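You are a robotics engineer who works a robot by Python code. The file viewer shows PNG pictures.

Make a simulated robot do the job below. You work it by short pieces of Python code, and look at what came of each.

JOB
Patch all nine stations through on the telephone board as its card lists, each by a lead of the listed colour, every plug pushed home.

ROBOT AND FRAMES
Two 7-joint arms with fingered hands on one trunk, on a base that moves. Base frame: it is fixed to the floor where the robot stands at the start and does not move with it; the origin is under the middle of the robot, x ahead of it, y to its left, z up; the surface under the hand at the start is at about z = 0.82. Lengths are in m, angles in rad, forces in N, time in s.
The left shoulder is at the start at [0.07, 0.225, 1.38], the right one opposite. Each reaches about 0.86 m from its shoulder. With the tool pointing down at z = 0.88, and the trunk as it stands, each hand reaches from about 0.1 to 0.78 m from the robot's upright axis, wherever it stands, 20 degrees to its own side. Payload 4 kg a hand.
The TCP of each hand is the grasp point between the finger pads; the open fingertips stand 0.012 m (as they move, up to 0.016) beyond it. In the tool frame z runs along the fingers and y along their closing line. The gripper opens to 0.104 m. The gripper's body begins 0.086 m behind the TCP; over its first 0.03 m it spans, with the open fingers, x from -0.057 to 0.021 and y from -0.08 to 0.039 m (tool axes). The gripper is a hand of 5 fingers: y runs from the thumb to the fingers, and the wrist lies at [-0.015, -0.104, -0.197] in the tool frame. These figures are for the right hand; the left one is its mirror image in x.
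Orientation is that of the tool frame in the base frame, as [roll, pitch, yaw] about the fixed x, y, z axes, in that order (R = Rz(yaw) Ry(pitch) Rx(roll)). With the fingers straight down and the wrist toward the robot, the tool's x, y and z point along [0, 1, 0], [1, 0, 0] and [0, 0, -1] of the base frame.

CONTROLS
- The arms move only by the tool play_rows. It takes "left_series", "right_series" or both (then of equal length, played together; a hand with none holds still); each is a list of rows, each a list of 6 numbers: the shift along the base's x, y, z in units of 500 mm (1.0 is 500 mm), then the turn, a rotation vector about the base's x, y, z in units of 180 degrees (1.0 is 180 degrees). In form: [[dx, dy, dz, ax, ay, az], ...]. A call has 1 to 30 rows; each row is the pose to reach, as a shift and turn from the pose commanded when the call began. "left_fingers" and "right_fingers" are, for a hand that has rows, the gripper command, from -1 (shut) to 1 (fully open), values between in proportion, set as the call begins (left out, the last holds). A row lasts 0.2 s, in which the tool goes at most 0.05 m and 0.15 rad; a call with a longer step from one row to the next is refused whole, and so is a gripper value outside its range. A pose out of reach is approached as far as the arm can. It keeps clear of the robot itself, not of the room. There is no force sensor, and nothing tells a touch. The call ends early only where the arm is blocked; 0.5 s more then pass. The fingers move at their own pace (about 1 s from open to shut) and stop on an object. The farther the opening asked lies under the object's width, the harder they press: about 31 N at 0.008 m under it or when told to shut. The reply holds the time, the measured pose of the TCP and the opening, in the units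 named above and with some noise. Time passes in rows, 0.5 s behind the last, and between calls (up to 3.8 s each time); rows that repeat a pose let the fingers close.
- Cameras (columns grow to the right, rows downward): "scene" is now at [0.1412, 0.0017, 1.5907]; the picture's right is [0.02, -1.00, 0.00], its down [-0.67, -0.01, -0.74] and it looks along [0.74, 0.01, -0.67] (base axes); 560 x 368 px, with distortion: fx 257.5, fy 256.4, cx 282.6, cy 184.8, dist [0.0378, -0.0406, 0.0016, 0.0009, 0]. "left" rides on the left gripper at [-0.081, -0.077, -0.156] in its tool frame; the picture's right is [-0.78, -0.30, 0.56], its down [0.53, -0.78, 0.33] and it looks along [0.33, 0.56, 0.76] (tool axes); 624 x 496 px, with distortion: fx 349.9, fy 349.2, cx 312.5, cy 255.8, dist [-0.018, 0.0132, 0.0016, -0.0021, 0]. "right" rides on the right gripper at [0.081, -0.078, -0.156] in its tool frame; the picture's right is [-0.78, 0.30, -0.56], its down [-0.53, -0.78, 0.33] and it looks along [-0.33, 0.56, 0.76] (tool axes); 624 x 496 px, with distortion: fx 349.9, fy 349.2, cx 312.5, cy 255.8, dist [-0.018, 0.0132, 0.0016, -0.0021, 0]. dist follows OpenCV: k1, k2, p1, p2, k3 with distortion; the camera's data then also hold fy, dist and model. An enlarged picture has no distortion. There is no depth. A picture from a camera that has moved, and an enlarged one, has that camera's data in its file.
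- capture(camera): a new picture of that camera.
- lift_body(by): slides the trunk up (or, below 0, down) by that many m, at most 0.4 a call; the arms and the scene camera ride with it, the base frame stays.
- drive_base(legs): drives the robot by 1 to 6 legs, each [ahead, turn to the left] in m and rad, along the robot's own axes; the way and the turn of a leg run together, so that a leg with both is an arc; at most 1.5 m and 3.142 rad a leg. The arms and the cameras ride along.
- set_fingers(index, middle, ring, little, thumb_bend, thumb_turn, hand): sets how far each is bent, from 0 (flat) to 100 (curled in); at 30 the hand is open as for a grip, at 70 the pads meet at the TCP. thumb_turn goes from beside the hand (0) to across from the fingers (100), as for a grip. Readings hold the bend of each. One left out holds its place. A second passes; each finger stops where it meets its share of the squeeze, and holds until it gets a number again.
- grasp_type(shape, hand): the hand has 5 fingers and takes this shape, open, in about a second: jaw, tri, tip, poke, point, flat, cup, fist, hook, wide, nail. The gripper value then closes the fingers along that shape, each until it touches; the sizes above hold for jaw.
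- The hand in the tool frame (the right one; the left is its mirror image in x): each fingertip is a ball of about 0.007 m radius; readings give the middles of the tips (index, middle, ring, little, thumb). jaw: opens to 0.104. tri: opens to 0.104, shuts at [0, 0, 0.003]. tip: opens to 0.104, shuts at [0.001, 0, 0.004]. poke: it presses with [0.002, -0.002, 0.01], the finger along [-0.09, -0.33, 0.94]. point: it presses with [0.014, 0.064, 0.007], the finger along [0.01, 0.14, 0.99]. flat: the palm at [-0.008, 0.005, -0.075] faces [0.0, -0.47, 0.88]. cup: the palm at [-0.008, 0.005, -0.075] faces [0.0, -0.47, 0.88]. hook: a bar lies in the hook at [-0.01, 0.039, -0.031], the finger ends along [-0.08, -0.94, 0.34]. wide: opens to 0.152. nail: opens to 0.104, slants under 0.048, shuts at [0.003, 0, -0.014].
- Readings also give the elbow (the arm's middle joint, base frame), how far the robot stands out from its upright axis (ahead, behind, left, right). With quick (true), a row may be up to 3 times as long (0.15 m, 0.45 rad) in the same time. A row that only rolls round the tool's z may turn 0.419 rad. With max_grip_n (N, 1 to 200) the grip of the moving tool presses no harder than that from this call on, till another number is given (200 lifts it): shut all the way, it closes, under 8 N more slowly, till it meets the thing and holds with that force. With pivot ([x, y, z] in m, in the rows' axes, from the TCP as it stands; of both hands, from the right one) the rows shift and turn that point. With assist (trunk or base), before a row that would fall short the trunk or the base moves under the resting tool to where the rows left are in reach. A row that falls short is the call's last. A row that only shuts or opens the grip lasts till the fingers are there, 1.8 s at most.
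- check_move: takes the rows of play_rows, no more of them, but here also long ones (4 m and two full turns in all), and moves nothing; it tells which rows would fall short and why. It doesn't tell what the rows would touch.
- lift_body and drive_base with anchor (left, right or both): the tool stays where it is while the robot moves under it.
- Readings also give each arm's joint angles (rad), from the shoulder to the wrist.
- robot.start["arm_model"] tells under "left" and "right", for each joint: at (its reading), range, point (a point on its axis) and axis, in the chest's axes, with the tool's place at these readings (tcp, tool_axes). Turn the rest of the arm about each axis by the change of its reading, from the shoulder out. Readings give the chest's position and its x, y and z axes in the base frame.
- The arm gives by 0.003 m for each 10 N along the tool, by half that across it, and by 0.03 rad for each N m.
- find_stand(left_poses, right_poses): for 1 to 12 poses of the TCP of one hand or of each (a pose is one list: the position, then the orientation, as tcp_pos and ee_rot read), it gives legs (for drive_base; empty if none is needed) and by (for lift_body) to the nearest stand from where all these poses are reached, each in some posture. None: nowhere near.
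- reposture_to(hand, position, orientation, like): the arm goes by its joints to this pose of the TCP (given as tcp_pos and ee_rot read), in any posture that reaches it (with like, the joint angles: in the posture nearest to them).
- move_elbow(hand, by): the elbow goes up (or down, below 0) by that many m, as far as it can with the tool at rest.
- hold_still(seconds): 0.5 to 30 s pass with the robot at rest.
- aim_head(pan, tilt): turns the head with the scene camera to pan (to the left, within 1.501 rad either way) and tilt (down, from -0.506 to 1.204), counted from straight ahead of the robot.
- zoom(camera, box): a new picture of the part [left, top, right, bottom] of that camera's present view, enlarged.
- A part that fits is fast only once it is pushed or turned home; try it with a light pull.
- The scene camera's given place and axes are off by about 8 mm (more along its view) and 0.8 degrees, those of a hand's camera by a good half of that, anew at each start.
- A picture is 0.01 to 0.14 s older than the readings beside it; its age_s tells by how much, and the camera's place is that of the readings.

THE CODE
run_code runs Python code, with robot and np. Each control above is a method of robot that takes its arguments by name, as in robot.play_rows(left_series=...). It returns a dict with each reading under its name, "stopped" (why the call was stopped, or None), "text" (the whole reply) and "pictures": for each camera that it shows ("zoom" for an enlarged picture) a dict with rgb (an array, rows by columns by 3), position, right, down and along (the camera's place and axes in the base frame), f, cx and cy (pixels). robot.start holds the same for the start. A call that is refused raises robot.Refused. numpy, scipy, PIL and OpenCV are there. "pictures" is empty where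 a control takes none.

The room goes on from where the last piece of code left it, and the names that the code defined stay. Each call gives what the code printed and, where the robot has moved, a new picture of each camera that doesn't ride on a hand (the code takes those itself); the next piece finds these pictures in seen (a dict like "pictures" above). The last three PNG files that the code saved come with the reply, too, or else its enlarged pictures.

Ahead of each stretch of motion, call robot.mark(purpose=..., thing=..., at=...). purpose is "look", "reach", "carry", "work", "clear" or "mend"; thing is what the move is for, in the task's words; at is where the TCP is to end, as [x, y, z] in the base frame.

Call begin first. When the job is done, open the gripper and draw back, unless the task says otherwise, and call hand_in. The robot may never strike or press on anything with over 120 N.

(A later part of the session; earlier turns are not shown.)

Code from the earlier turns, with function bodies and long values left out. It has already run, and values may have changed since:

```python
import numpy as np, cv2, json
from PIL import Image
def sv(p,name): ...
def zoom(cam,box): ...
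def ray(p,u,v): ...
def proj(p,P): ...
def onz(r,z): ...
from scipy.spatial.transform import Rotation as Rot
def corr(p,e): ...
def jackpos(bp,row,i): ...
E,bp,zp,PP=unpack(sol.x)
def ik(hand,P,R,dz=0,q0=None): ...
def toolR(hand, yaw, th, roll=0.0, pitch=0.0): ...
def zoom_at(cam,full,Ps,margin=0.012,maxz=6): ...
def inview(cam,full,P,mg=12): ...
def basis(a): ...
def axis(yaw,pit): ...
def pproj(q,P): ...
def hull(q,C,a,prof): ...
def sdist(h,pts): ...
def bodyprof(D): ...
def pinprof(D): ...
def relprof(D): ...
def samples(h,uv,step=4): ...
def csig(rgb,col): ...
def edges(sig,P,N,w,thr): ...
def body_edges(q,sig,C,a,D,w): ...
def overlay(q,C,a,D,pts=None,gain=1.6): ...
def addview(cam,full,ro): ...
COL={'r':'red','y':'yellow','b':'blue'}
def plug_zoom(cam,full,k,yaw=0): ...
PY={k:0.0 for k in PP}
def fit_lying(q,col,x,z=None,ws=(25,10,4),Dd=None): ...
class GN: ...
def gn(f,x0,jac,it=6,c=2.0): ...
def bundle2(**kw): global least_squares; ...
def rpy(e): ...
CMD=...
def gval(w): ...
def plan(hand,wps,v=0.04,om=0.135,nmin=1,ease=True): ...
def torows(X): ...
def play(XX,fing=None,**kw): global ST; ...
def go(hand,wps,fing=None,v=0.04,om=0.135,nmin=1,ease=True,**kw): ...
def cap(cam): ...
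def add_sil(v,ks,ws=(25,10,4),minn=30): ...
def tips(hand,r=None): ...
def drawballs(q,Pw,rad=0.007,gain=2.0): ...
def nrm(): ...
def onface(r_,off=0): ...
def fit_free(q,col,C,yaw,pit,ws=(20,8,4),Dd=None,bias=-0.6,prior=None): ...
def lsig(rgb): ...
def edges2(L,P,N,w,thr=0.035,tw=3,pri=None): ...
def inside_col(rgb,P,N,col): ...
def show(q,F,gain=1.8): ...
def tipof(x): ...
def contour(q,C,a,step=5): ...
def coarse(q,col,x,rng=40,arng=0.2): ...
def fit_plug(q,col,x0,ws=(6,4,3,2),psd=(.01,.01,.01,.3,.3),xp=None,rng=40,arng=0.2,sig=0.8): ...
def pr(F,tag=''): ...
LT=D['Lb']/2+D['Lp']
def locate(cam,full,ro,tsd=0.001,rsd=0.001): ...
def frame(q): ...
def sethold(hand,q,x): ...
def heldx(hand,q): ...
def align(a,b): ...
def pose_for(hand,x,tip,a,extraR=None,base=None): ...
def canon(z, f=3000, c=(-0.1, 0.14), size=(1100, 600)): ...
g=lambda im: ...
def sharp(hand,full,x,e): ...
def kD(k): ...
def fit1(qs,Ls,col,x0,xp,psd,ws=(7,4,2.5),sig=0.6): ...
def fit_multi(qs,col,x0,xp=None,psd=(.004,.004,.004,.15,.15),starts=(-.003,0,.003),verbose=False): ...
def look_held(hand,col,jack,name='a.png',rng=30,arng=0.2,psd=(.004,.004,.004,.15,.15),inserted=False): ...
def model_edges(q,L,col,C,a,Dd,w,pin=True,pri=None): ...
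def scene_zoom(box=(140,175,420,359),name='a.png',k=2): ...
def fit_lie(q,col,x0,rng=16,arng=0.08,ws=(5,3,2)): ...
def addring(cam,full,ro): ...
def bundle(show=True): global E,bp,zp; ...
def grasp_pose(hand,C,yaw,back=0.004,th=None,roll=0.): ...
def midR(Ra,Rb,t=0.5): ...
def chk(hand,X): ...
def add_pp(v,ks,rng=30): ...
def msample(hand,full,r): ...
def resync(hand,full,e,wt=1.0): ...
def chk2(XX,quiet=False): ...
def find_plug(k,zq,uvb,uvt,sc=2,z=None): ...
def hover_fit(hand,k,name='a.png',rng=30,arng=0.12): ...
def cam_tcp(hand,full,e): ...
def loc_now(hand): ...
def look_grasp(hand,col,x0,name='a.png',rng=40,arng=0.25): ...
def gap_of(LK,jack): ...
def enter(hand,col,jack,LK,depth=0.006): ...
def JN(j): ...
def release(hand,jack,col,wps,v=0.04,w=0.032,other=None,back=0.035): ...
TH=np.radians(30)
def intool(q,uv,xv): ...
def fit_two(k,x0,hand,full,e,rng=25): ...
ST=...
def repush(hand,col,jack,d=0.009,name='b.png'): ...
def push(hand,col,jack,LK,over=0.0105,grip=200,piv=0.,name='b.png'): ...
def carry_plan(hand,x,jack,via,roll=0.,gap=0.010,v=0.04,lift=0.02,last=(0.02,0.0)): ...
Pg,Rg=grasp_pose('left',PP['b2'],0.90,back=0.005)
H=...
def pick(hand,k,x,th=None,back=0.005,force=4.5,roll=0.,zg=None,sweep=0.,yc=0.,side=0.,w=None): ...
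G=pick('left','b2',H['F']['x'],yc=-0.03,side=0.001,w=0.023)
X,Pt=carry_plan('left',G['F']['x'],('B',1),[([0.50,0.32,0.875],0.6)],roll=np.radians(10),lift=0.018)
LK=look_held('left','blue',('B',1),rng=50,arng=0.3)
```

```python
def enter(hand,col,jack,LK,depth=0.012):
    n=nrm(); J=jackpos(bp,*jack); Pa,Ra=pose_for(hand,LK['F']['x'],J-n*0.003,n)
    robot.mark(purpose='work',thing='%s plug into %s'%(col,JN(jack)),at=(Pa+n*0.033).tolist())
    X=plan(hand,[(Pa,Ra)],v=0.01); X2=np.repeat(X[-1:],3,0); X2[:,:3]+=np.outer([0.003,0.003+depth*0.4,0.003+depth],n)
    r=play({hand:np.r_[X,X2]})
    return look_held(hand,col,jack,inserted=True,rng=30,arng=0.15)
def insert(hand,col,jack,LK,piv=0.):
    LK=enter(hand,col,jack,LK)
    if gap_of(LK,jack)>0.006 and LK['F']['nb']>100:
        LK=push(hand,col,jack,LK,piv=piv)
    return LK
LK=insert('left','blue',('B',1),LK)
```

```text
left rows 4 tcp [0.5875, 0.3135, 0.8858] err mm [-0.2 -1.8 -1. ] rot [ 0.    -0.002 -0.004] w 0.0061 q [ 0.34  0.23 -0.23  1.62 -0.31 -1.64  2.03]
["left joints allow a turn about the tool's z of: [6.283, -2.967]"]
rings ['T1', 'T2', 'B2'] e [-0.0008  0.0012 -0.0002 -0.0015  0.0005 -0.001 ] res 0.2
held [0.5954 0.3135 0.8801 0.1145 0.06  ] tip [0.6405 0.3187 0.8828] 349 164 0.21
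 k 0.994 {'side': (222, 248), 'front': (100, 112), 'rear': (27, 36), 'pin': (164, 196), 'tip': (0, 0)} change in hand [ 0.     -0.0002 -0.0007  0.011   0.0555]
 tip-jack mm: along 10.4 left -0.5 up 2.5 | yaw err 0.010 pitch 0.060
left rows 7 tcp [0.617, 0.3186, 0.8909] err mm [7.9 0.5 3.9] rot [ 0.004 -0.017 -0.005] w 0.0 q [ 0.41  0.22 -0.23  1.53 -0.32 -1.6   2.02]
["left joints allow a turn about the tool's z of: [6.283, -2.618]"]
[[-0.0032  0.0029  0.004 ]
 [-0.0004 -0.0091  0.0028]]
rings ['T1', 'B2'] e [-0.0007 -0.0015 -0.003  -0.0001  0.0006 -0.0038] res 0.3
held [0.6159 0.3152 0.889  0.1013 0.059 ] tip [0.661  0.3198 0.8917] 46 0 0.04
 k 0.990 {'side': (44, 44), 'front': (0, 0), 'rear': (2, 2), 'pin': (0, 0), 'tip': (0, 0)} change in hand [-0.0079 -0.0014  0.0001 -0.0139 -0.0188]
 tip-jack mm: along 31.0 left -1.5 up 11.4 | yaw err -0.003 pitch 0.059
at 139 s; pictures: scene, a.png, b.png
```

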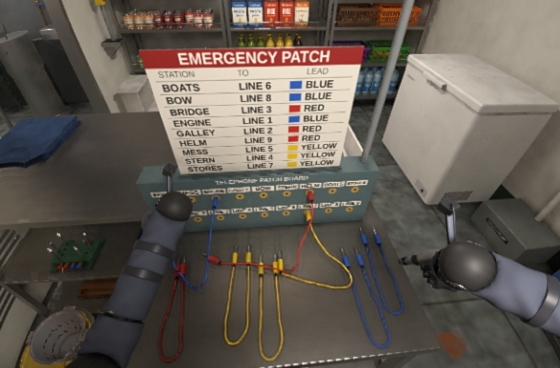

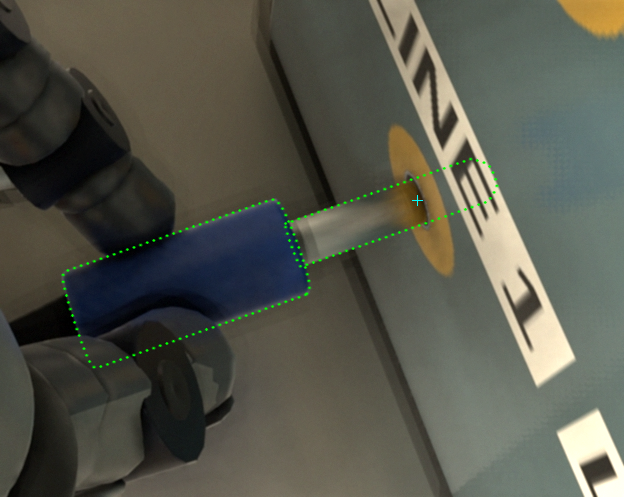

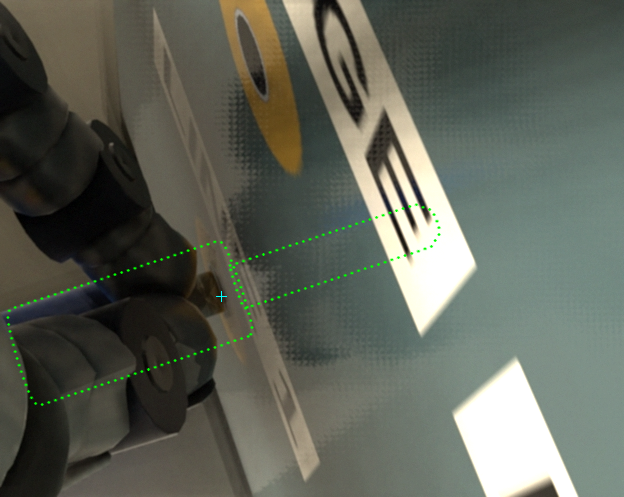

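```python
full=cap('left'); z=zoom('left',[230,260,390,387]); Image.fromarray(np.clip(z['rgb']*2.2,0,255).astype(np.uint8)).resize((1248,992),Image.LANCZOS).save('a.png')
sv(full,'b.png'); print(ST['text'])
```

```text
time_s: 139.2
left_tcp_pos: [0.617, 0.3186, 0.8909]
left_ee_rot: [-2.941, 0.522, -2.926]
left_grip_width: 0.0
left_shape: tip
left_bend: [71.0, 95.0, 96.0, 97.0, 69.0, 100.0]
left_fingertips: [[-0.0032, 0.0029, 0.004], [0.0093, -0.0045, -0.05], [0.0258, -0.0059, -0.0575], [0.0354, -0.0076, -0.0632], [-0.0004, -0.0091, 0.0028]]
left_joint angles: [0.414, 0.218, -0.227, 1.531, -0.316, -1.6, 2.021]
left_elbow: [0.219, 0.2922, 0.9926]
right_tcp_pos: [0.4693, -0.3001, 0.9392]
right_ee_rot: [-2.741, -0.488, -0.045]
right_grip_width: 0.0342
right_shape: tip
right_bend: [57.0, 93.0, 95.0, 96.0, 56.0, 100.0]
right_fingertips: [[0.0008, 0.0227, 0.0038], [-0.0095, -0.004, -0.0472], [-0.0247, -0.0062, -0.0557], [-0.0358, -0.0082, -0.0627], [0.0004, -0.0241, 0.0021]]
right_joint angles: [0.518, 1.126, -0.916, 2.208, 0.515, -1.494, 2.655]
right_elbow: [0.1575, -0.5159, 1.1492]
left joints allow a turn about the tool's z of: [6.283, -2.618]
trunk travel left (down, up): [-0.775, 0.165]
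robot x, y, heading: [0.0015, 0.0037, 0.002]
stands out: [0.631, 0.27, 0.368, 0.592]
chest position: [0.0022, -0.001, 1.2794]
chest axes: [[1.0, -0.0008, -0.0009], [0.0008, 1.0, 0.0004], [0.0009, -0.0004, 1.0]]
head pan, tilt: [0.017, 0.74]
at 139 s; pictures: a.png, b.png
```

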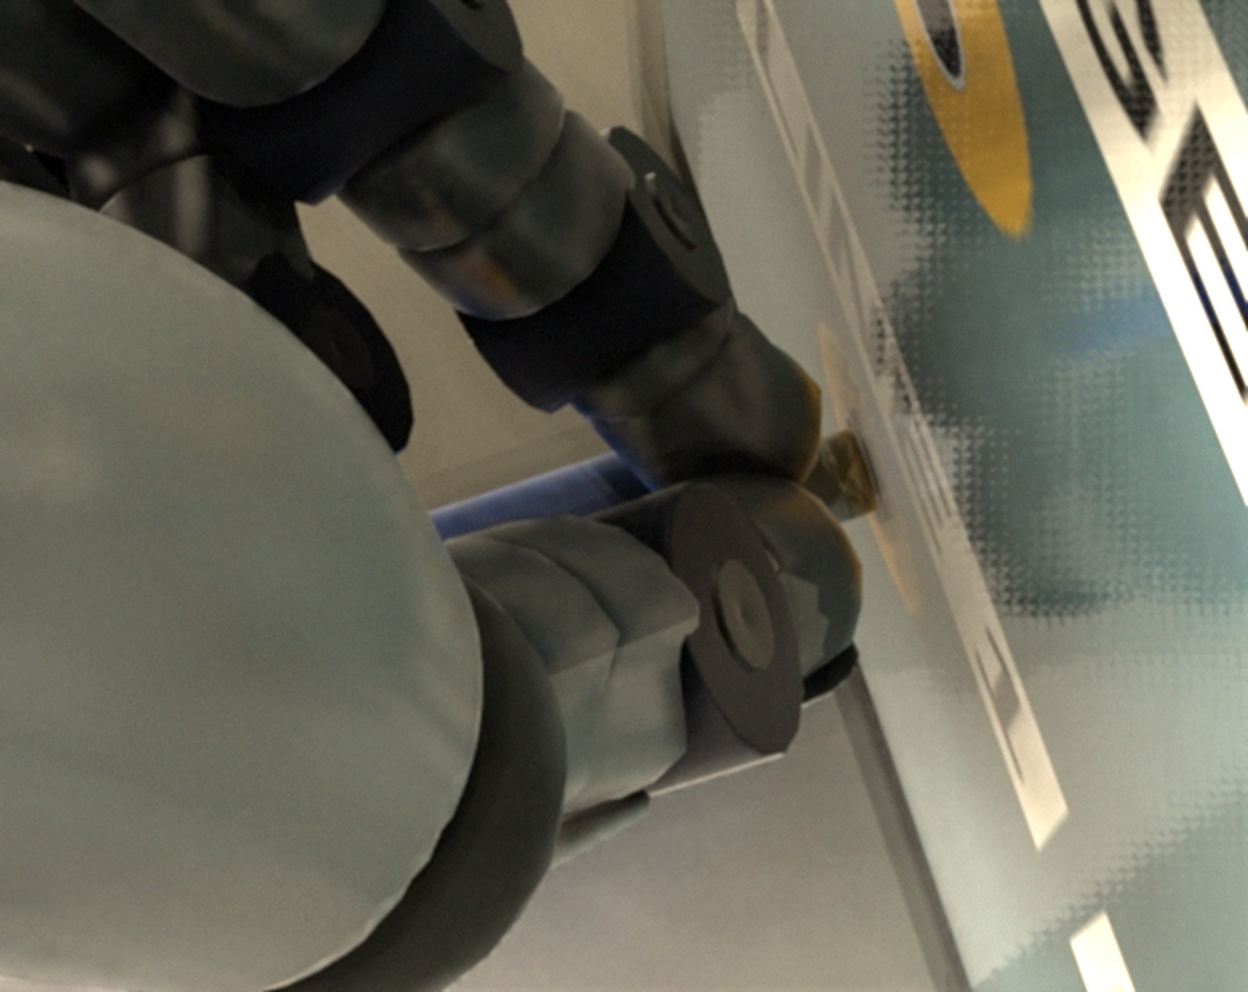

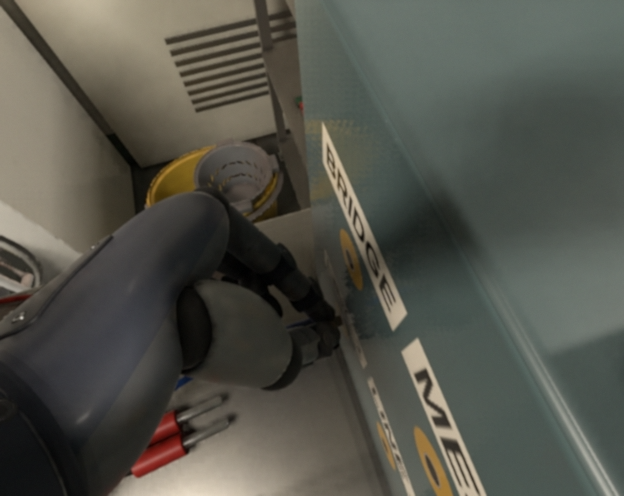

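```python
robot.mark(purpose='mend',thing='blue plug part way in LINE 1',at=[0.59,0.315,0.883])
n=nrm(); P0=CMD['left'][0].copy()
r=go('left',[(P0+n*0.0075+[0,0,0.004],None)],v=0.012)
J=jackpos(bp,'B',1); R0_=CMD['left'][1]
Pn=J-n*(0.016+0.016+0.004)-R0_[:,2]*0.0037+[0,0,-0.0005]+R0_[:,1]*0.001
X=plan('left',[(CMD['left'][0]-n*0.008,None),(Pn,None)],v=0.012); X=np.r_[np.zeros((2,6)),X]
r=play({'left':X},{'left':gval(0.03)}); print(tips('left')[[0,4]])
def look_seated(hand,col,jack,depth,name='a.png',rng=70):
    full,e=loc_now(hand); n=nrm(); J=jackpos(bp,*jack); x0=np.r_[J+n*(depth-LT),bp[3],0]
    z=zoom_at(hand,full,[x0[:3]-n*0.03,J+n*0.005],0.012); q=corr(z,E[hand]+e)
    x1=coarse(q,col,x0,rng,0.12); F=fit_multi(sharp(hand,full,x1,e),col,x1,xp=x0,psd=(.01,.002,.001,.05,.05)); pr(F,'in jack'); print(F['parts'])
    LK=dict(F=F,q=q,full=full,e=e); P=cam_tcp(hand,full,e); mid=P+rpy(ST[hand+'_ee_rot'])@tips(hand)[[0,4]].mean(0); d=mid-F['x'][:3]; t=np.array([-n[1],n[0],0])
    print(' depth %.1f; pads mid: along %.1f left %.1f up %.1f'%(gap_of(LK,jack)*1e3,d@n*1e3,d@t*1e3,d[2]*1e3)); LK['padd']=d
    Image.fromarray(overlay(q,F['x'][:3],axis(*F['x'][3:5]),F['D'],None,1.8)).save(name); sethold(hand,q,F['x']); return LK
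LK=look_seated('left','blue',('B',1),0.013)
```

```text
left rows 1 tcp [0.6177, 0.319, 0.892] err mm [1.1 0.1 1. ] rot [ 0.001 -0.008 -0.004] w 0.0 q [ 0.43  0.22 -0.22  1.51 -0.31 -1.6   2.01]
["left joints allow a turn about the tool's z of: [6.283, -2.443]"]
left rows 6 tcp [0.593, 0.3144, 0.8818] err mm [ 0.7 -1.3 -1.1] rot [-0.    -0.004 -0.002] w 0.0297 q [ 0.35  0.23 -0.24  1.59 -0.31 -1.62  2.04]
["left joints allow a turn about the tool's z of: [6.283, -2.967]"]
[[-0.0002  0.023   0.0044]
 [-0.0001 -0.0228  0.0028]]
seen tcp [0.5938 0.3158 0.8817] -CMD mm [ 1.6  0.2 -1.2] 3
in jack [0.603  0.3153 0.8798 0.0868 0.0828] tip [0.6482 0.3192 0.8835] 423 69 0.21
{'side': (274, 274), 'front': (107, 113), 'rear': (42, 51), 'pin': (69, 84), 'tip': (0, 0)}
 depth 18.2; pads mid: along -7.2 left 1.1 up -1.1
at 142 s; pictures: scene, a.png
```

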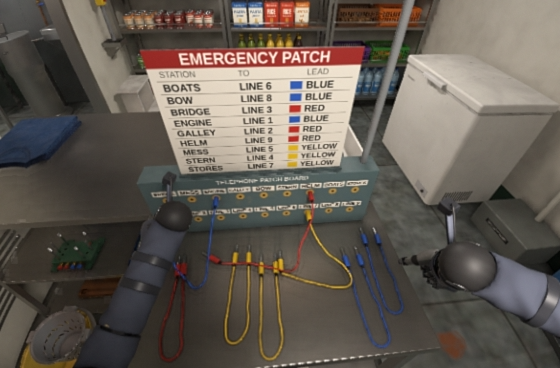

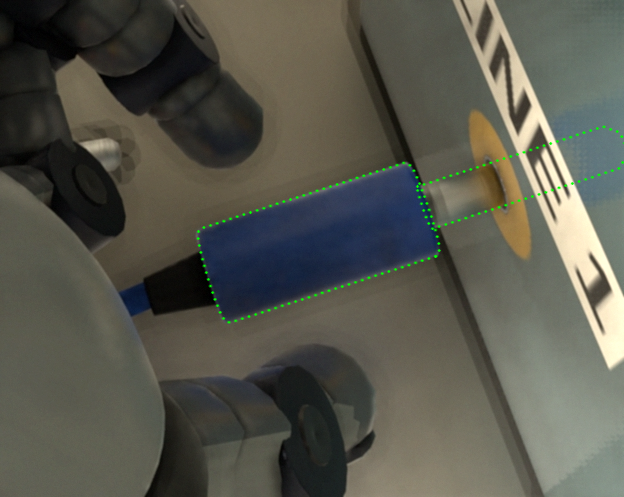

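```python
t_=np.array([-n[1],n[0],0])
X=np.zeros((3,6)); X[:,:3]=n*0.001-t_*0.0005
r=play({'left':X},{'left':-1},max_grip_n=18); print(tips('left')[[0,4]])
def push2(hand,col,jack,dist,over=0.007,name='b.png',**kw):
    n=nrm(); X=plan(hand,[(CMD[hand][0]+n*(dist+over),None)],v=0.008); X=np.r_[X,X[-1:]]
    robot.mark(purpose='work',thing='%s plug into %s'%(col,JN(jack)),at=(CMD[hand][0]+n*dist).tolist())
    r=play({hand:X},**kw); print(tips(hand)[[0,4]])
    return look_seated(hand,col,jack,0.029,name,rng=40)
LK=push2('left','blue',('B',1),0.030-0.0182)
```

```text
left rows 3 tcp [0.595, 0.314, 0.8821] err mm [ 1.7 -1.3 -0.8] rot [-0.    -0.004 -0.002] w 0.0047 q [ 0.36  0.23 -0.24  1.59 -0.31 -1.62  2.04]
["left joints allow a turn about the tool's z of: [6.283, -2.793]"]
[[-0.0009  0.0103  0.0055]
 [-0.0004 -0.0136  0.0045]]
left rows 5 tcp [0.607, 0.3167, 0.8809] err mm [-5.  -0.5 -2. ] rot [0.    0.006 0.003] w 0.0081 q [ 0.4   0.22 -0.23  1.52 -0.31 -1.61  2.03]
["left joints allow a turn about the tool's z of: [6.283, -2.618]"]
[[-0.0009  0.0099  0.0039]
 [ 0.0025 -0.0126  0.0024]]
seen tcp [0.6074 0.3166 0.8829] -CMD mm [-4.7 -0.7  0.1] 2
in jack [0.6122 0.3167 0.8823 0.0911 0.0243] tip [0.6575 0.3209 0.8834] 356 0 0.18
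{'side': (220, 246), 'front': (101, 108), 'rear': (35, 37), 'pin': (0, 0), 'tip': (0, 0)}
 depth 27.5; pads mid: along -3.9 left -1.5 up -2.3
at 145 s; pictures: scene, b.png
```

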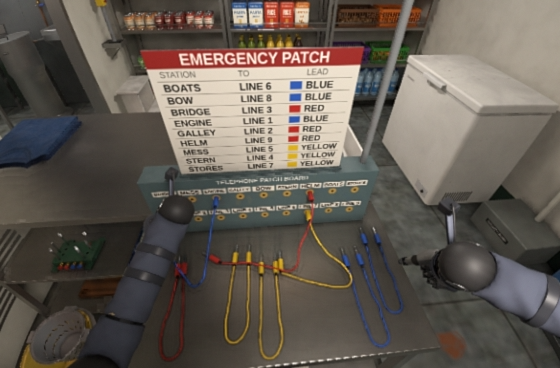

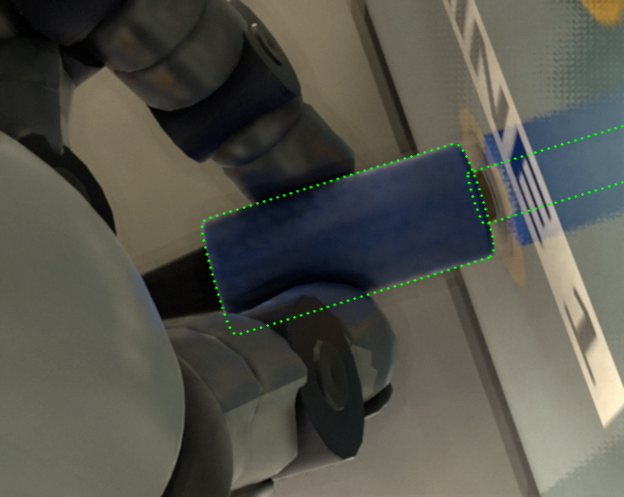

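```python
X=np.zeros((4,6)); X[:,:3]=np.outer([0.003,0.0055,0.0055,-0.003],n)
r=play({'left':X},max_grip_n=200); print(tips('left')[[0,4]])
LK=look_seated('left','blue',('B',1),0.0298,'b.png',rng=30)
```

```text
left rows 4 tcp [0.608, 0.3159, 0.8828] err mm [-1.  -1.  -0.1] rot [0.001 0.001 0.001] w 0.0067 q [ 0.4   0.22 -0.23  1.52 -0.32 -1.61  2.03]
["left joints allow a turn about the tool's z of: [6.283, -2.618]"]
[[-0.0009  0.0099  0.0039]
 [ 0.0006 -0.0112  0.0022]]
seen tcp [0.6085 0.3159 0.8829] -CMD mm [-0.6 -1.   0. ] 2
in jack [0.6142 0.3167 0.8827 0.099  0.01  ] tip [0.6595 0.3212 0.8832] 361 0 0.25
{'side': (225, 237), 'front': (103, 110), 'rear': (33, 33), 'pin': (0, 0), 'tip': (0, 0)}
 depth 29.6; pads mid: along -4.1 left -1.2 up -2.2
at 146 s; pictures: scene, b.png
```

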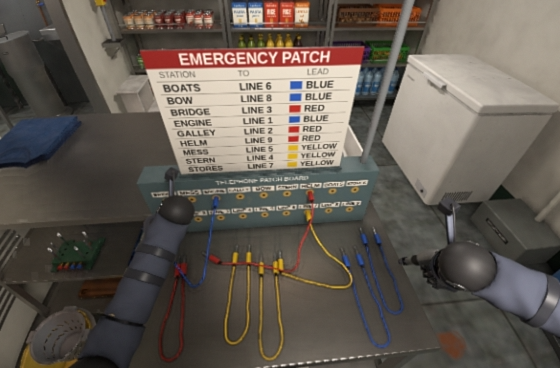

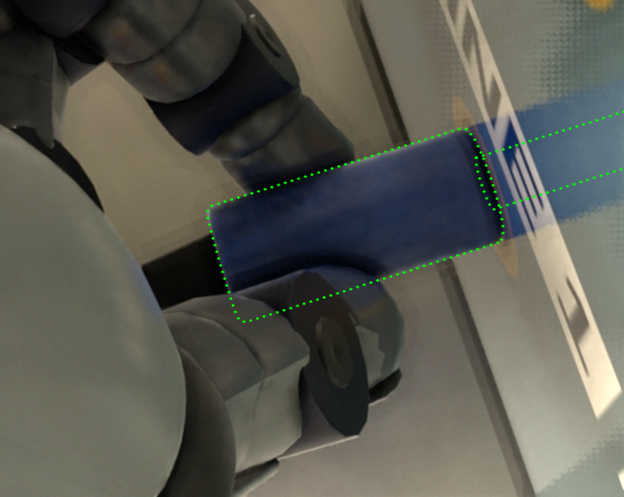

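```python
import inspect
sf=cap('scene'); Image.fromarray(sf['rgb']).resize((1120,736)).save('a.png')
lf=cap('left'); Image.fromarray(lf['rgb']).resize((1248,992)).save('b.png')
```

```text
at 146 s; pictures: a.png, b.png
```

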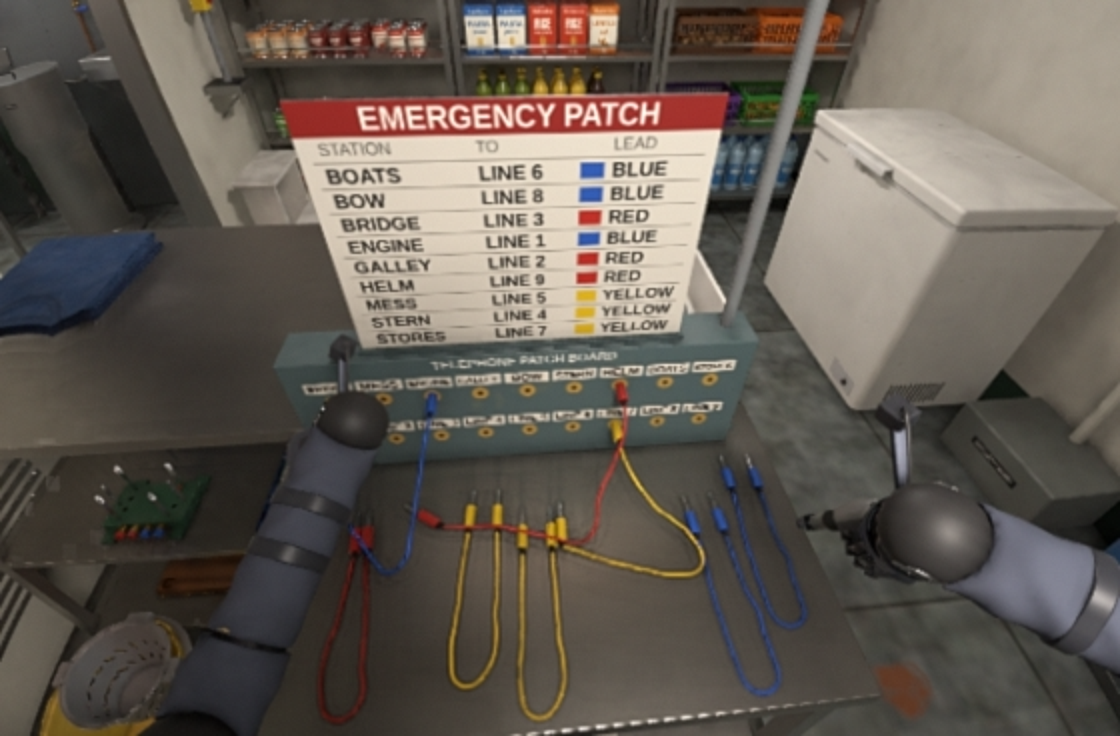

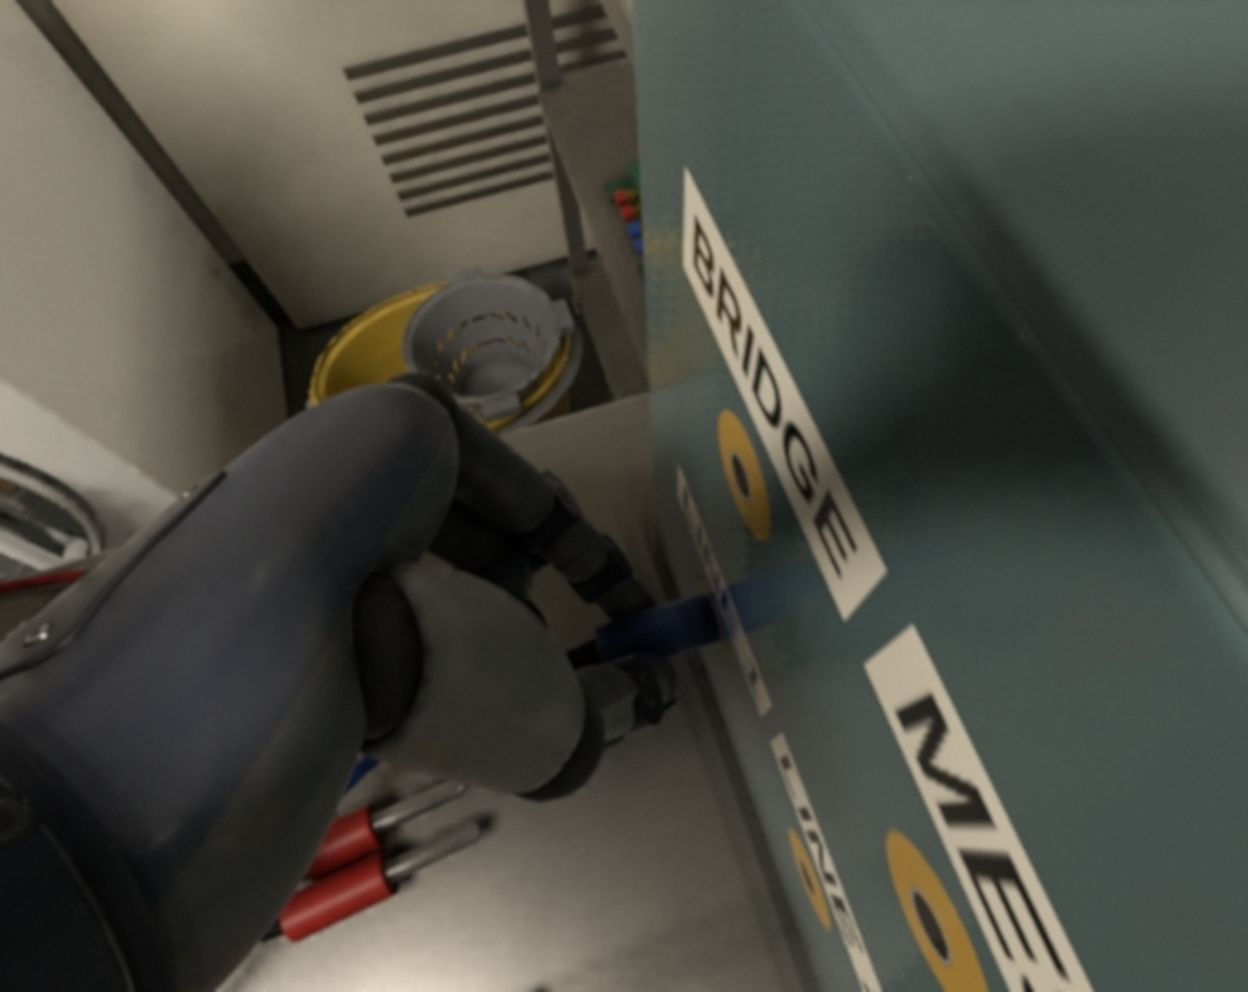

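```python
zs=scene_zoom((150,200,330,318),'a.png',2)
im=find_plug('r5',zs,(0,0),(0,0)) if False else None
print(PP['r5'],PY['r5'])
for yaw in (1.05,):
  for roll in (0,0.2):
    Pg,Rg=grasp_pose('right',PP['r5'],yaw,back=0.005,roll=roll)
    print(Pg,ik('right',Pg,Rg,dz=-0.1))
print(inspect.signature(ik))
```

```text
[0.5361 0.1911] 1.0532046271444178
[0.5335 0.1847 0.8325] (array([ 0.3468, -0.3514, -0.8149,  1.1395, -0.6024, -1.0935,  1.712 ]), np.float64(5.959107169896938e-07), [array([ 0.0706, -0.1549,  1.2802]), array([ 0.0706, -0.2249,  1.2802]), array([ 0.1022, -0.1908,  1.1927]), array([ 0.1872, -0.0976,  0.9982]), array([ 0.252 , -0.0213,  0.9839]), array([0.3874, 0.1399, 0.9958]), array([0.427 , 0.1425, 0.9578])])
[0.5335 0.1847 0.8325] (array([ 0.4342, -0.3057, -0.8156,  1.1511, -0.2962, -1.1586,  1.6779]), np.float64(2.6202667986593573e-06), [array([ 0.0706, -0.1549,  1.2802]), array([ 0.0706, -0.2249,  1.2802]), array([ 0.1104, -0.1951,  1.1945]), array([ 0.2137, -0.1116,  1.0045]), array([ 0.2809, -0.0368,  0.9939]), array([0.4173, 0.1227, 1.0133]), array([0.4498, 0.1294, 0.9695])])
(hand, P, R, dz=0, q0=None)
at 146 s; pictures: a.png
```

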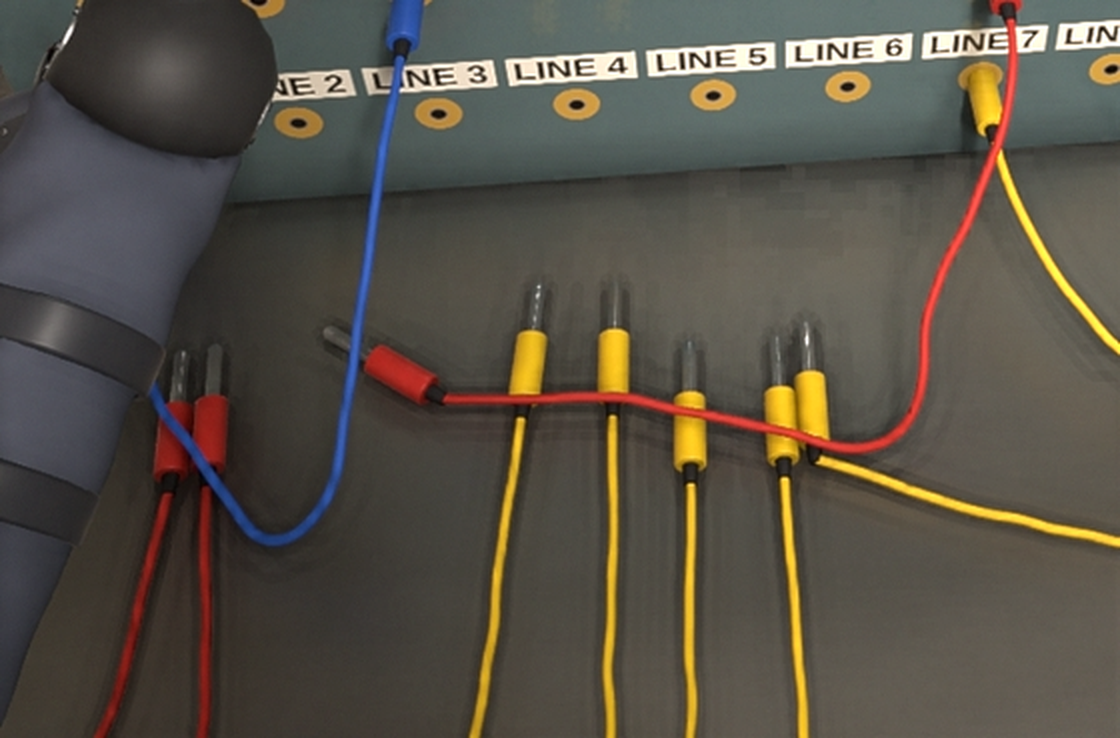

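```python
Pg,Rg=grasp_pose('right',PP['r5'],PY['r5'],back=0.005,roll=0.0); a=axis(PY['r5'],0)
Ph=Pg-a*0.04+[0,0,0.04]; R0=CMD['right'][1]
XR=plan('right',[([0.45,-0.12,0.945],midR(R0,Rg,0.35)),([0.46,0.04,0.93],midR(R0,Rg,0.75)),(Ph,Rg)],v=0.045)
XR=np.r_[np.zeros((2,6)),XR]; print(len(XR),Ph)
RL=toolR('left',0.0,TH,0.35)
r=release('left',('B',1),'blue',[([0.555,0.35,0.945],midR(CMD['left'][1],RL,0.5)),([0.50,0.44,0.94],RL)],other={'right':XR},w=0.034)
if r:
    rf=cap('right'); Image.fromarray(rf['rgb']).resize((1248,992)).save('b.png')
    zs=scene_zoom((130,190,330,321),'a.png',2)
```

```text
14 [0.5138 0.1499 0.8725]
OK
left rows 14 tcp [0.5015, 0.4393, 0.9386] err mm [ 1.5 -0.7 -1.4] rot [-0.     0.002 -0.006] w 0.0323 q [ 0.08  0.48  0.23  1.94  0.19 -1.64  1.7 ]
right rows 14 tcp [0.5136, 0.1503, 0.8724] err mm [-0.2  0.4 -0.1] rot [-0.006  0.     0.001] w 0.0342 q [ 0.84 -0.02 -1.52  1.44  0.04 -1.42  2.22]
["left joints allow a turn about the tool's z of: [6.283, -0.524]", "right joints allow a turn about the tool's z of: [0.698, -6.109]"]
at 150 s; pictures: scene, b.png, a.png
```

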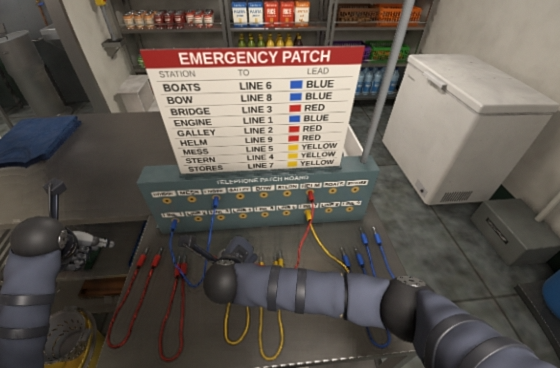

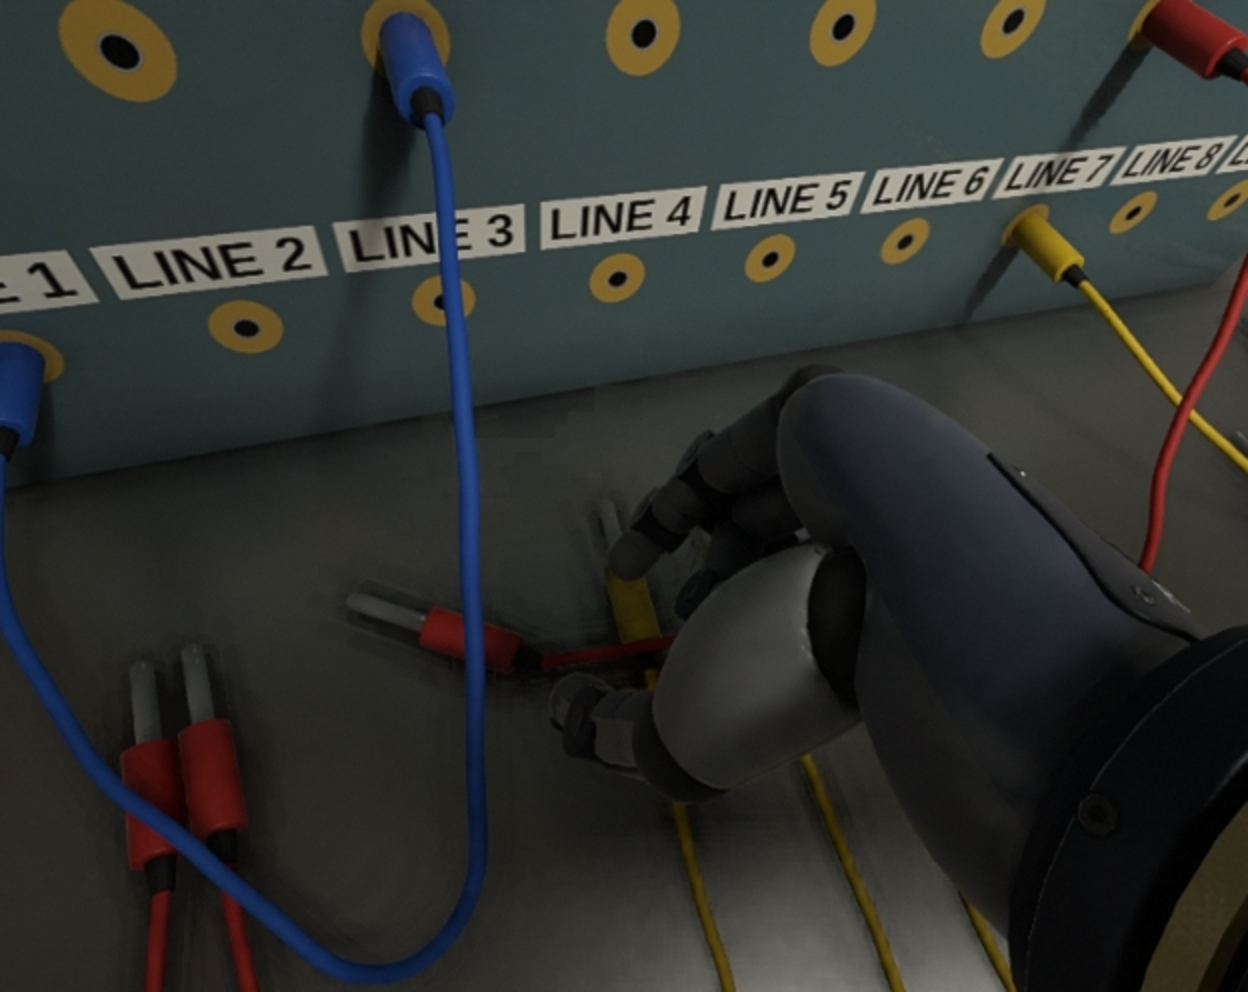

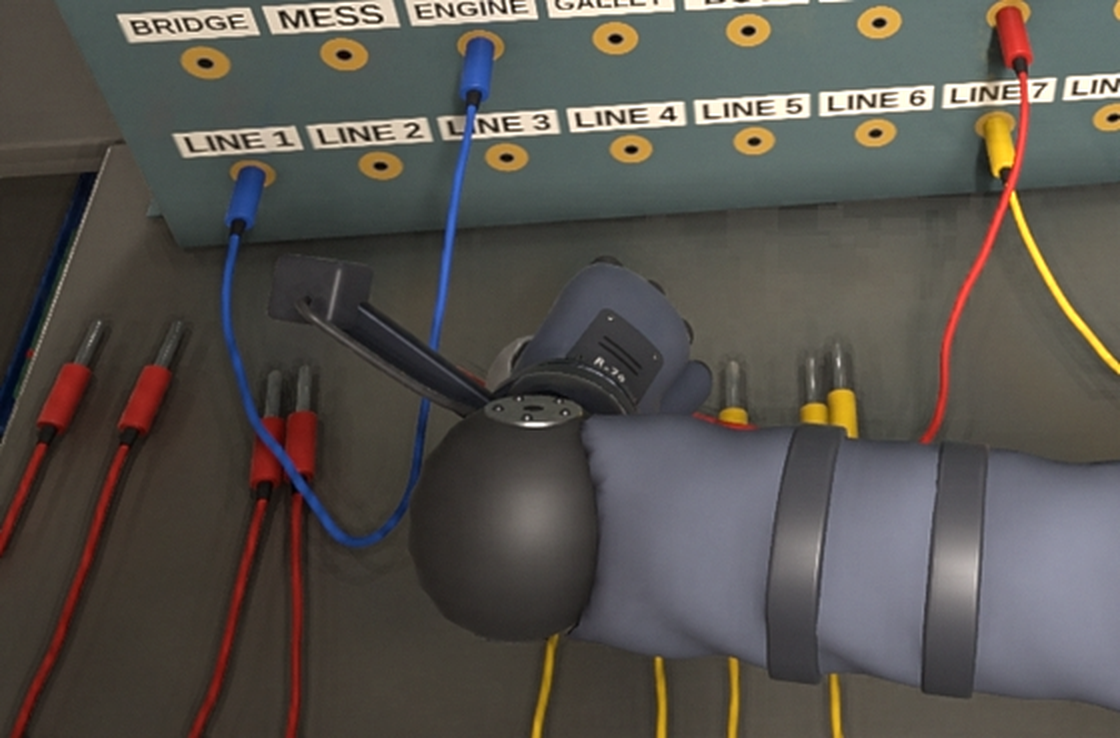

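```python
H=hover_fit('right','r5',name='a.png')
qr=corr(H['full'],E['right']+H['e'])
def tri_curve(qa,pa,sa,qb,pb,sb,zr=(0.82,1.0)):
    pb=np.array(pb,float)/sb; t=np.linspace(0,len(pb)-1,600); cb=np.c_[np.interp(t,range(len(pb)),pb[:,0]),np.interp(t,range(len(pb)),pb[:,1])]
    out=[]
    for u,v in pa:
        ry=ray(qa,u/sa,v/sa); zz=np.linspace(*zr,300); P=np.array([onz(ry,z) for z in zz]); uv=proj(qb,P)
        d=np.linalg.norm(uv[:,None]-cb[None],axis=2).min(1); i=d.argmin(); out.append(np.r_[P[i],d[i]])
    return np.array(out)
print(tri_curve(qr,[(440,150),(452,280),(465,420),(470,550),(474,660),(478,780),(475,880),(440,955),(380,975),(300,940),(200,860),(100,770),(30,660)],2,
  zs,[(472,105),(455,190),(443,270),(433,350),(424,420),(415,480),(395,525),(360,543),(325,520),(290,470),(255,420),(235,360),(226,290),(235,235)],2).round(3))
```

```text
rings ['B2', 'B4', 'B5', 'B6', 'B8'] e [ 0.0003 -0.0018 -0.0004  0.0003  0.0002  0.0001] res 0.2
lying [ 0.5351  0.1916  0.8274  1.0545 -0.    ] {'side': (87, 87), 'front': (26, 32), 'rear': (12, 12), 'pin': (98, 98), 'tip': (17, 17)} moved [-0.0009  0.0004 -0.      0.0013 -0.    ]
free [ 0.5346  0.1916  0.8286  1.0492 -0.0145] tip [0.5573 0.231  0.8279] 125 115 0.1
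true-CMD mm [-0.2  0.4  0.5]
[[0.591 0.182 0.966 0.235]
 [0.557 0.183 0.957 0.306]
 [0.53  0.184 0.945 0.361]
 [0.511 0.186 0.927 0.114]
 [0.493 0.189 0.912 0.122]
 [0.473 0.191 0.893 0.179]
 [0.456 0.194 0.88  0.189]
 [0.444 0.204 0.867 0.14 ]
 [0.444 0.219 0.854 0.168]
 [0.455 0.238 0.851 0.114]
 [0.476 0.259 0.858 0.194]
 [0.501 0.282 0.863 0.029]
 [0.527 0.296 0.875 0.018]]
at 150 s; pictures: a.png
```

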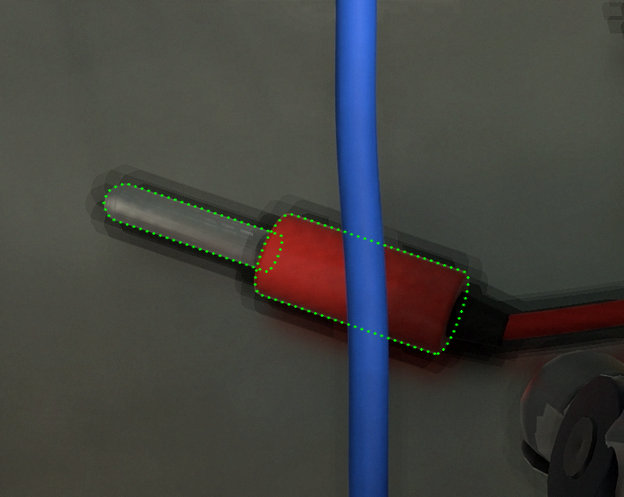

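```python
x=H['F']['x']; Pg,Rg=grasp_pose('right',x[:2],x[3],back=0.005)
print(tips('right')); print((Pg+tips('right')@Rg.T).round(4))
print(PP['y1'],PY['y1'])
```

```text
[[ 0.0008  0.0227  0.0038]
 [-0.0095 -0.004  -0.0472]
 [-0.0247 -0.0062 -0.0557]
 [-0.0358 -0.0082 -0.0627]
 [ 0.0004 -0.0241  0.0021]]
[[0.5536 0.1762 0.8296]
 [0.5134 0.1594 0.8686]
 [0.5029 0.1454 0.8684]
 [0.4947 0.1349 0.8689]
 [0.5124 0.1982 0.8309]]
[0.5382 0.1374] 0.03588498155801299
at 150 s; pictures: none, as the robot has not moved
```

```python
robot.mark(purpose='reach',thing='red plug of the HELM lead',at=Pg.tolist())
G=pick('right','r5',H['F']['x'],back=0.005,force=4.5,sweep=0.012)
Image.fromarray(G['full']['rgb']).resize((1248,992)).save('b.png')
```

```text
right rows 6 tcp [0.5328, 0.1852, 0.8326] err mm [0.2 0.1 0.1] rot [-0.005  0.001 -0.001] w 0.0342 q [ 0.82 -0.16 -1.54  1.14  0.01 -1.25  2.25]
["right joints allow a turn about the tool's z of: [0.175, -2.967]"]
right rows 3 tcp [0.5327, 0.1849, 0.833] err mm [ 0.1 -0.2  0.5] rot [-0.005  0.001 -0.001] w 0.0074 q [ 0.82 -0.16 -1.54  1.14  0.01 -1.25  2.25]
["right joints allow a turn about the tool's z of: [0.175, -2.967]"]
[[ 0.0013  0.0095  0.0039]
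 [-0.0001 -0.0143  0.0034]] 153.4
seen tcp [0.5328 0.1846 0.8329] -CMD mm [ 0.1 -0.5  0.4] 5
grasp [ 0.5334  0.1922  0.828   1.0729 -0.0074] tip [0.5551 0.2321 0.8276] 336 327 0.45
 k 0.990 {'side': (221, 242), 'front': (82, 101), 'rear': (33, 33), 'pin': (298, 298), 'tip': (29, 29)} moved [-0.0018  0.0006  0.0006  0.0185 -0.0074]
 pads mid: along -4.6 above axis 2.0 mm
at 153 s; pictures: scene, a.png, b.png
```

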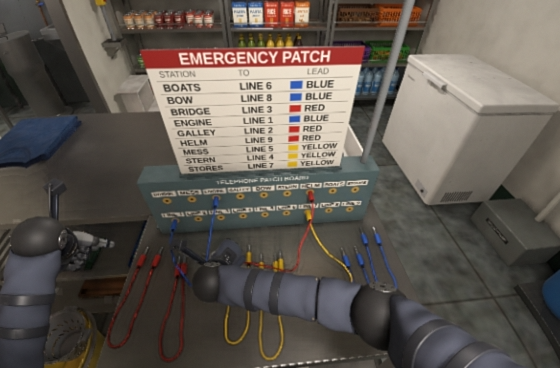

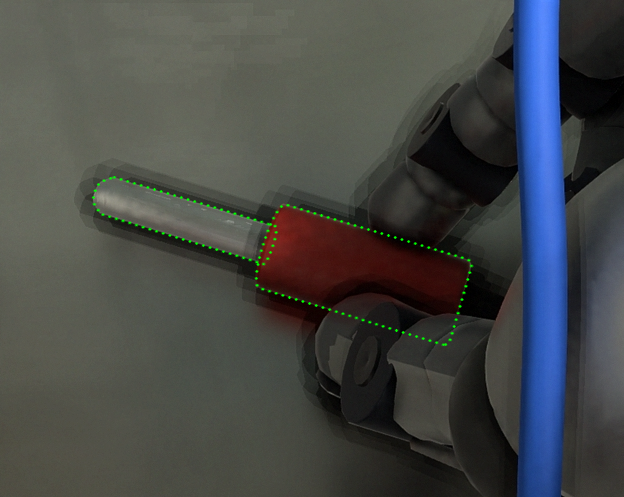

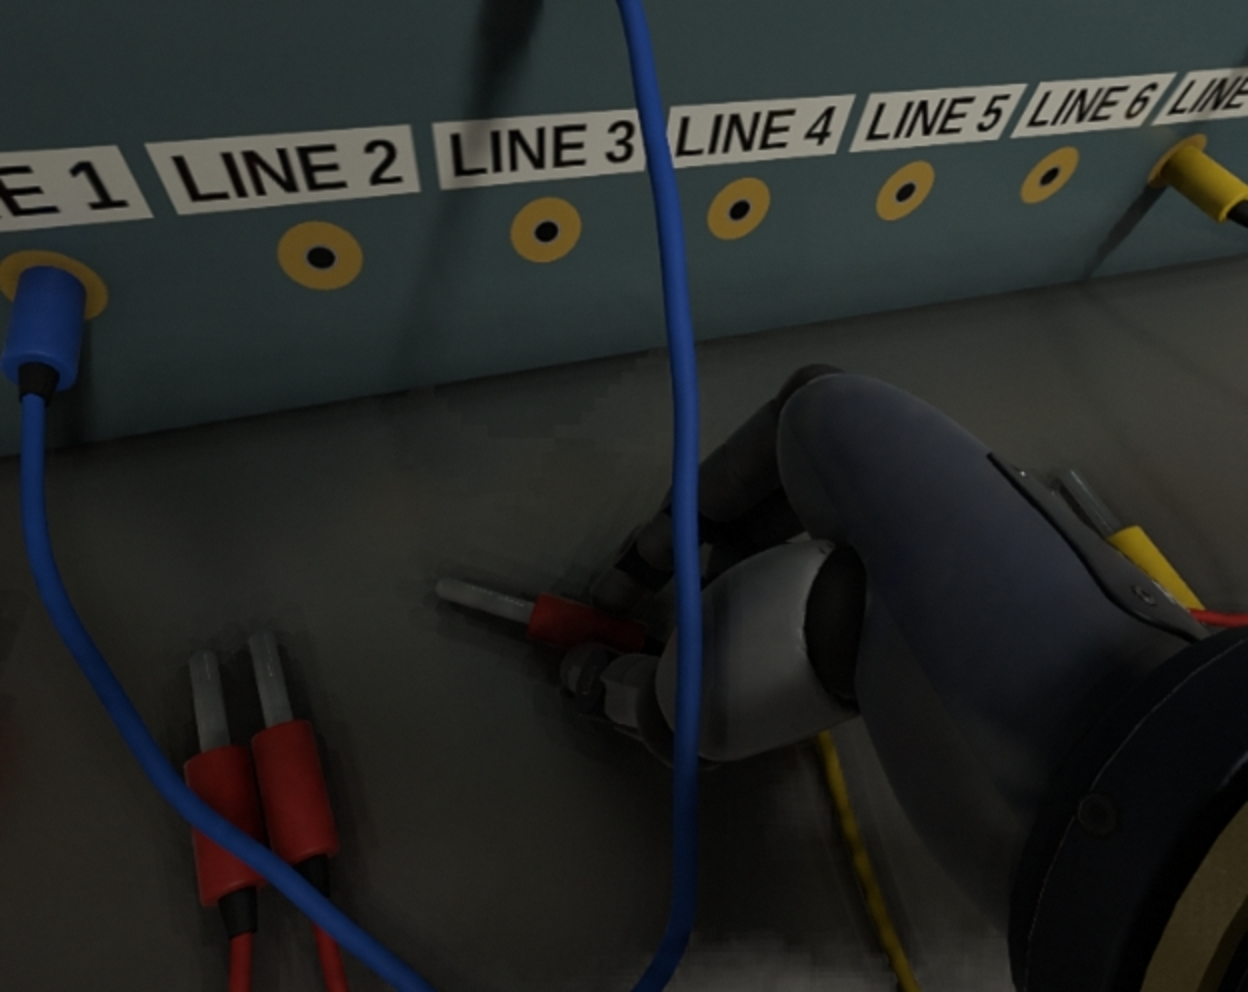

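```python
X,Pt=carry_plan('right',G['F']['x'],('B',9),[([0.527,0.14,0.875],0.25),([0.525,0.08,0.935],0.7),([0.53,0.02,1.0],1.0),([0.53,-0.08,1.02],1.0),([0.54,-0.17,1.0],1.0),([0.575,-0.213,0.93],1.0)],v=0.04,lift=0.018)
print(len(X),Pt)
if chk2({'right':X}):
    robot.mark(purpose='carry',thing='red plug to LINE 9',at=Pt.tolist())
    r=play({'right':X})
    LK=look_held('right','red',('B',9),rng=50,arng=0.3)
    Image.fromarray(LK['full']['rgb']).resize((1248,992)).save('b.png')
    zs=scene_zoom((220,170,420,301),'c.png',2)
```

```text
19 [ 0.6238 -0.216   0.8849]
['right hand would fall short: row 8, 9, 10, 11, 12, 13, 14 (row 8: joint 6, 7 at its end (1 is at the shoulder); short by 0.016 m and 0.052 rad; another posture of the arm reaches the last pose; with assist the robot looks for a place from which the rows are in reach)']
at 153 s; pictures: scene
```

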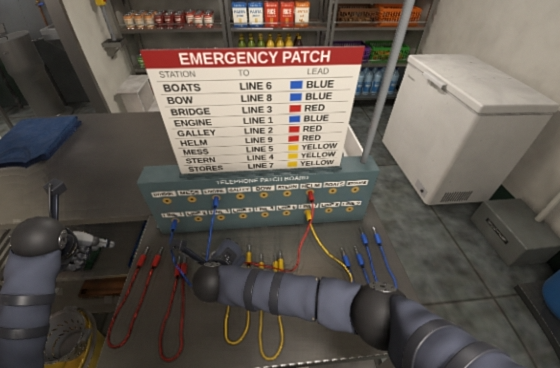

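```python
def carry2(hand,x,jack,via,roll=0.,gap=0.010,v=0.04,lift=0.018,last=(0.02,0.0)):
    # via: (pos, yaw, th_deg, roll)
    n=nrm(); J=jackpos(bp,*jack); s=1 if hand=='right' else -1
    Pt,Rt=pose_for(hand,x,J-n*gap,n,Rot.from_rotvec(n*roll*s).as_matrix()); P0,R0_=CMD[hand]
    wps=([(P0+[0,0,lift],R0_)] if lift else [])+[(np.array(p),toolR(hand,yw,np.radians(th),ro)) for p,yw,th,ro in via]+[(Pt-n*last[0]+[0,0,last[1]],Rt),(Pt,Rt)]
    return plan(hand,wps,v=v),Pt
for th,ro in ((38,0.15),(42,0.25),(48,0.3),(55,0.35)):
    X,Pt=carry2('right',G['F']['x'],('B',9),[([0.527,0.14,0.875],0.85,31,0.05),([0.525,0.08,0.935],0.5,(30+th)/2,ro*0.6),([0.53,0.02,0.995],0.25,th,ro),([0.53,-0.08,1.015],0.15,th,ro),([0.54,-0.17,0.995],0.1,th-4,ro*0.7),([0.575,-0.213,0.93],0.1,33,ro*0.2)])
    print(th,ro,len(X))
    if chk2({'right':X}): break
```

```text
38 0.15 17
OK
at 153 s; pictures: scene
```

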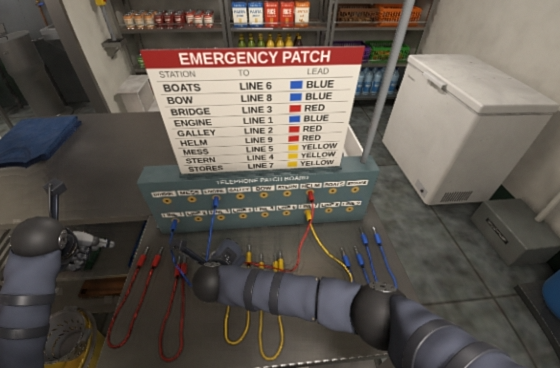

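```python
robot.mark(purpose='carry',thing='red plug to LINE 9',at=Pt.tolist())
r=play({'right':X})
try: LK=look_held('right','red',('B',9),rng=50,arng=0.3)
except Exception as e: print('ERR',e)
Image.fromarray(cap('right')['rgb']).resize((1248,992)).save('b.png')
zs=scene_zoom((220,170,420,301),'c.png',2)
```

```text
right rows 17 tcp [0.6235, -0.2167, 0.8854] err mm [-0.3 -0.7  0.5] rot [ 0.001  0.    -0.002] w 0.0044 q [ 0.46  0.15 -0.52  1.47 -0.45 -1.61  2.06]
["right joints allow a turn about the tool's z of: [1.745, -6.283]"]
rings ['T9', 'B8', 'B9'] e [ 0.0002 -0.0003 -0.     -0.0002  0.0005  0.0002] res 0.2
held [ 0.6294 -0.2134  0.8775  0.1454 -0.031 ] tip [ 0.6744 -0.2068  0.8761] 304 251 0.4
 k 0.984 {'side': (205, 220), 'front': (80, 105), 'rear': (19, 29), 'pin': (224, 227), 'tip': (27, 27)} change in hand [ 0.0005 -0.0001 -0.0022  0.0397 -0.0366]
 tip-jack mm: along -10.8 left 1.2 up -4.3 | yaw err 0.041 pitch -0.031
at 158 s; pictures: scene, a.png, b.png, c.png
```

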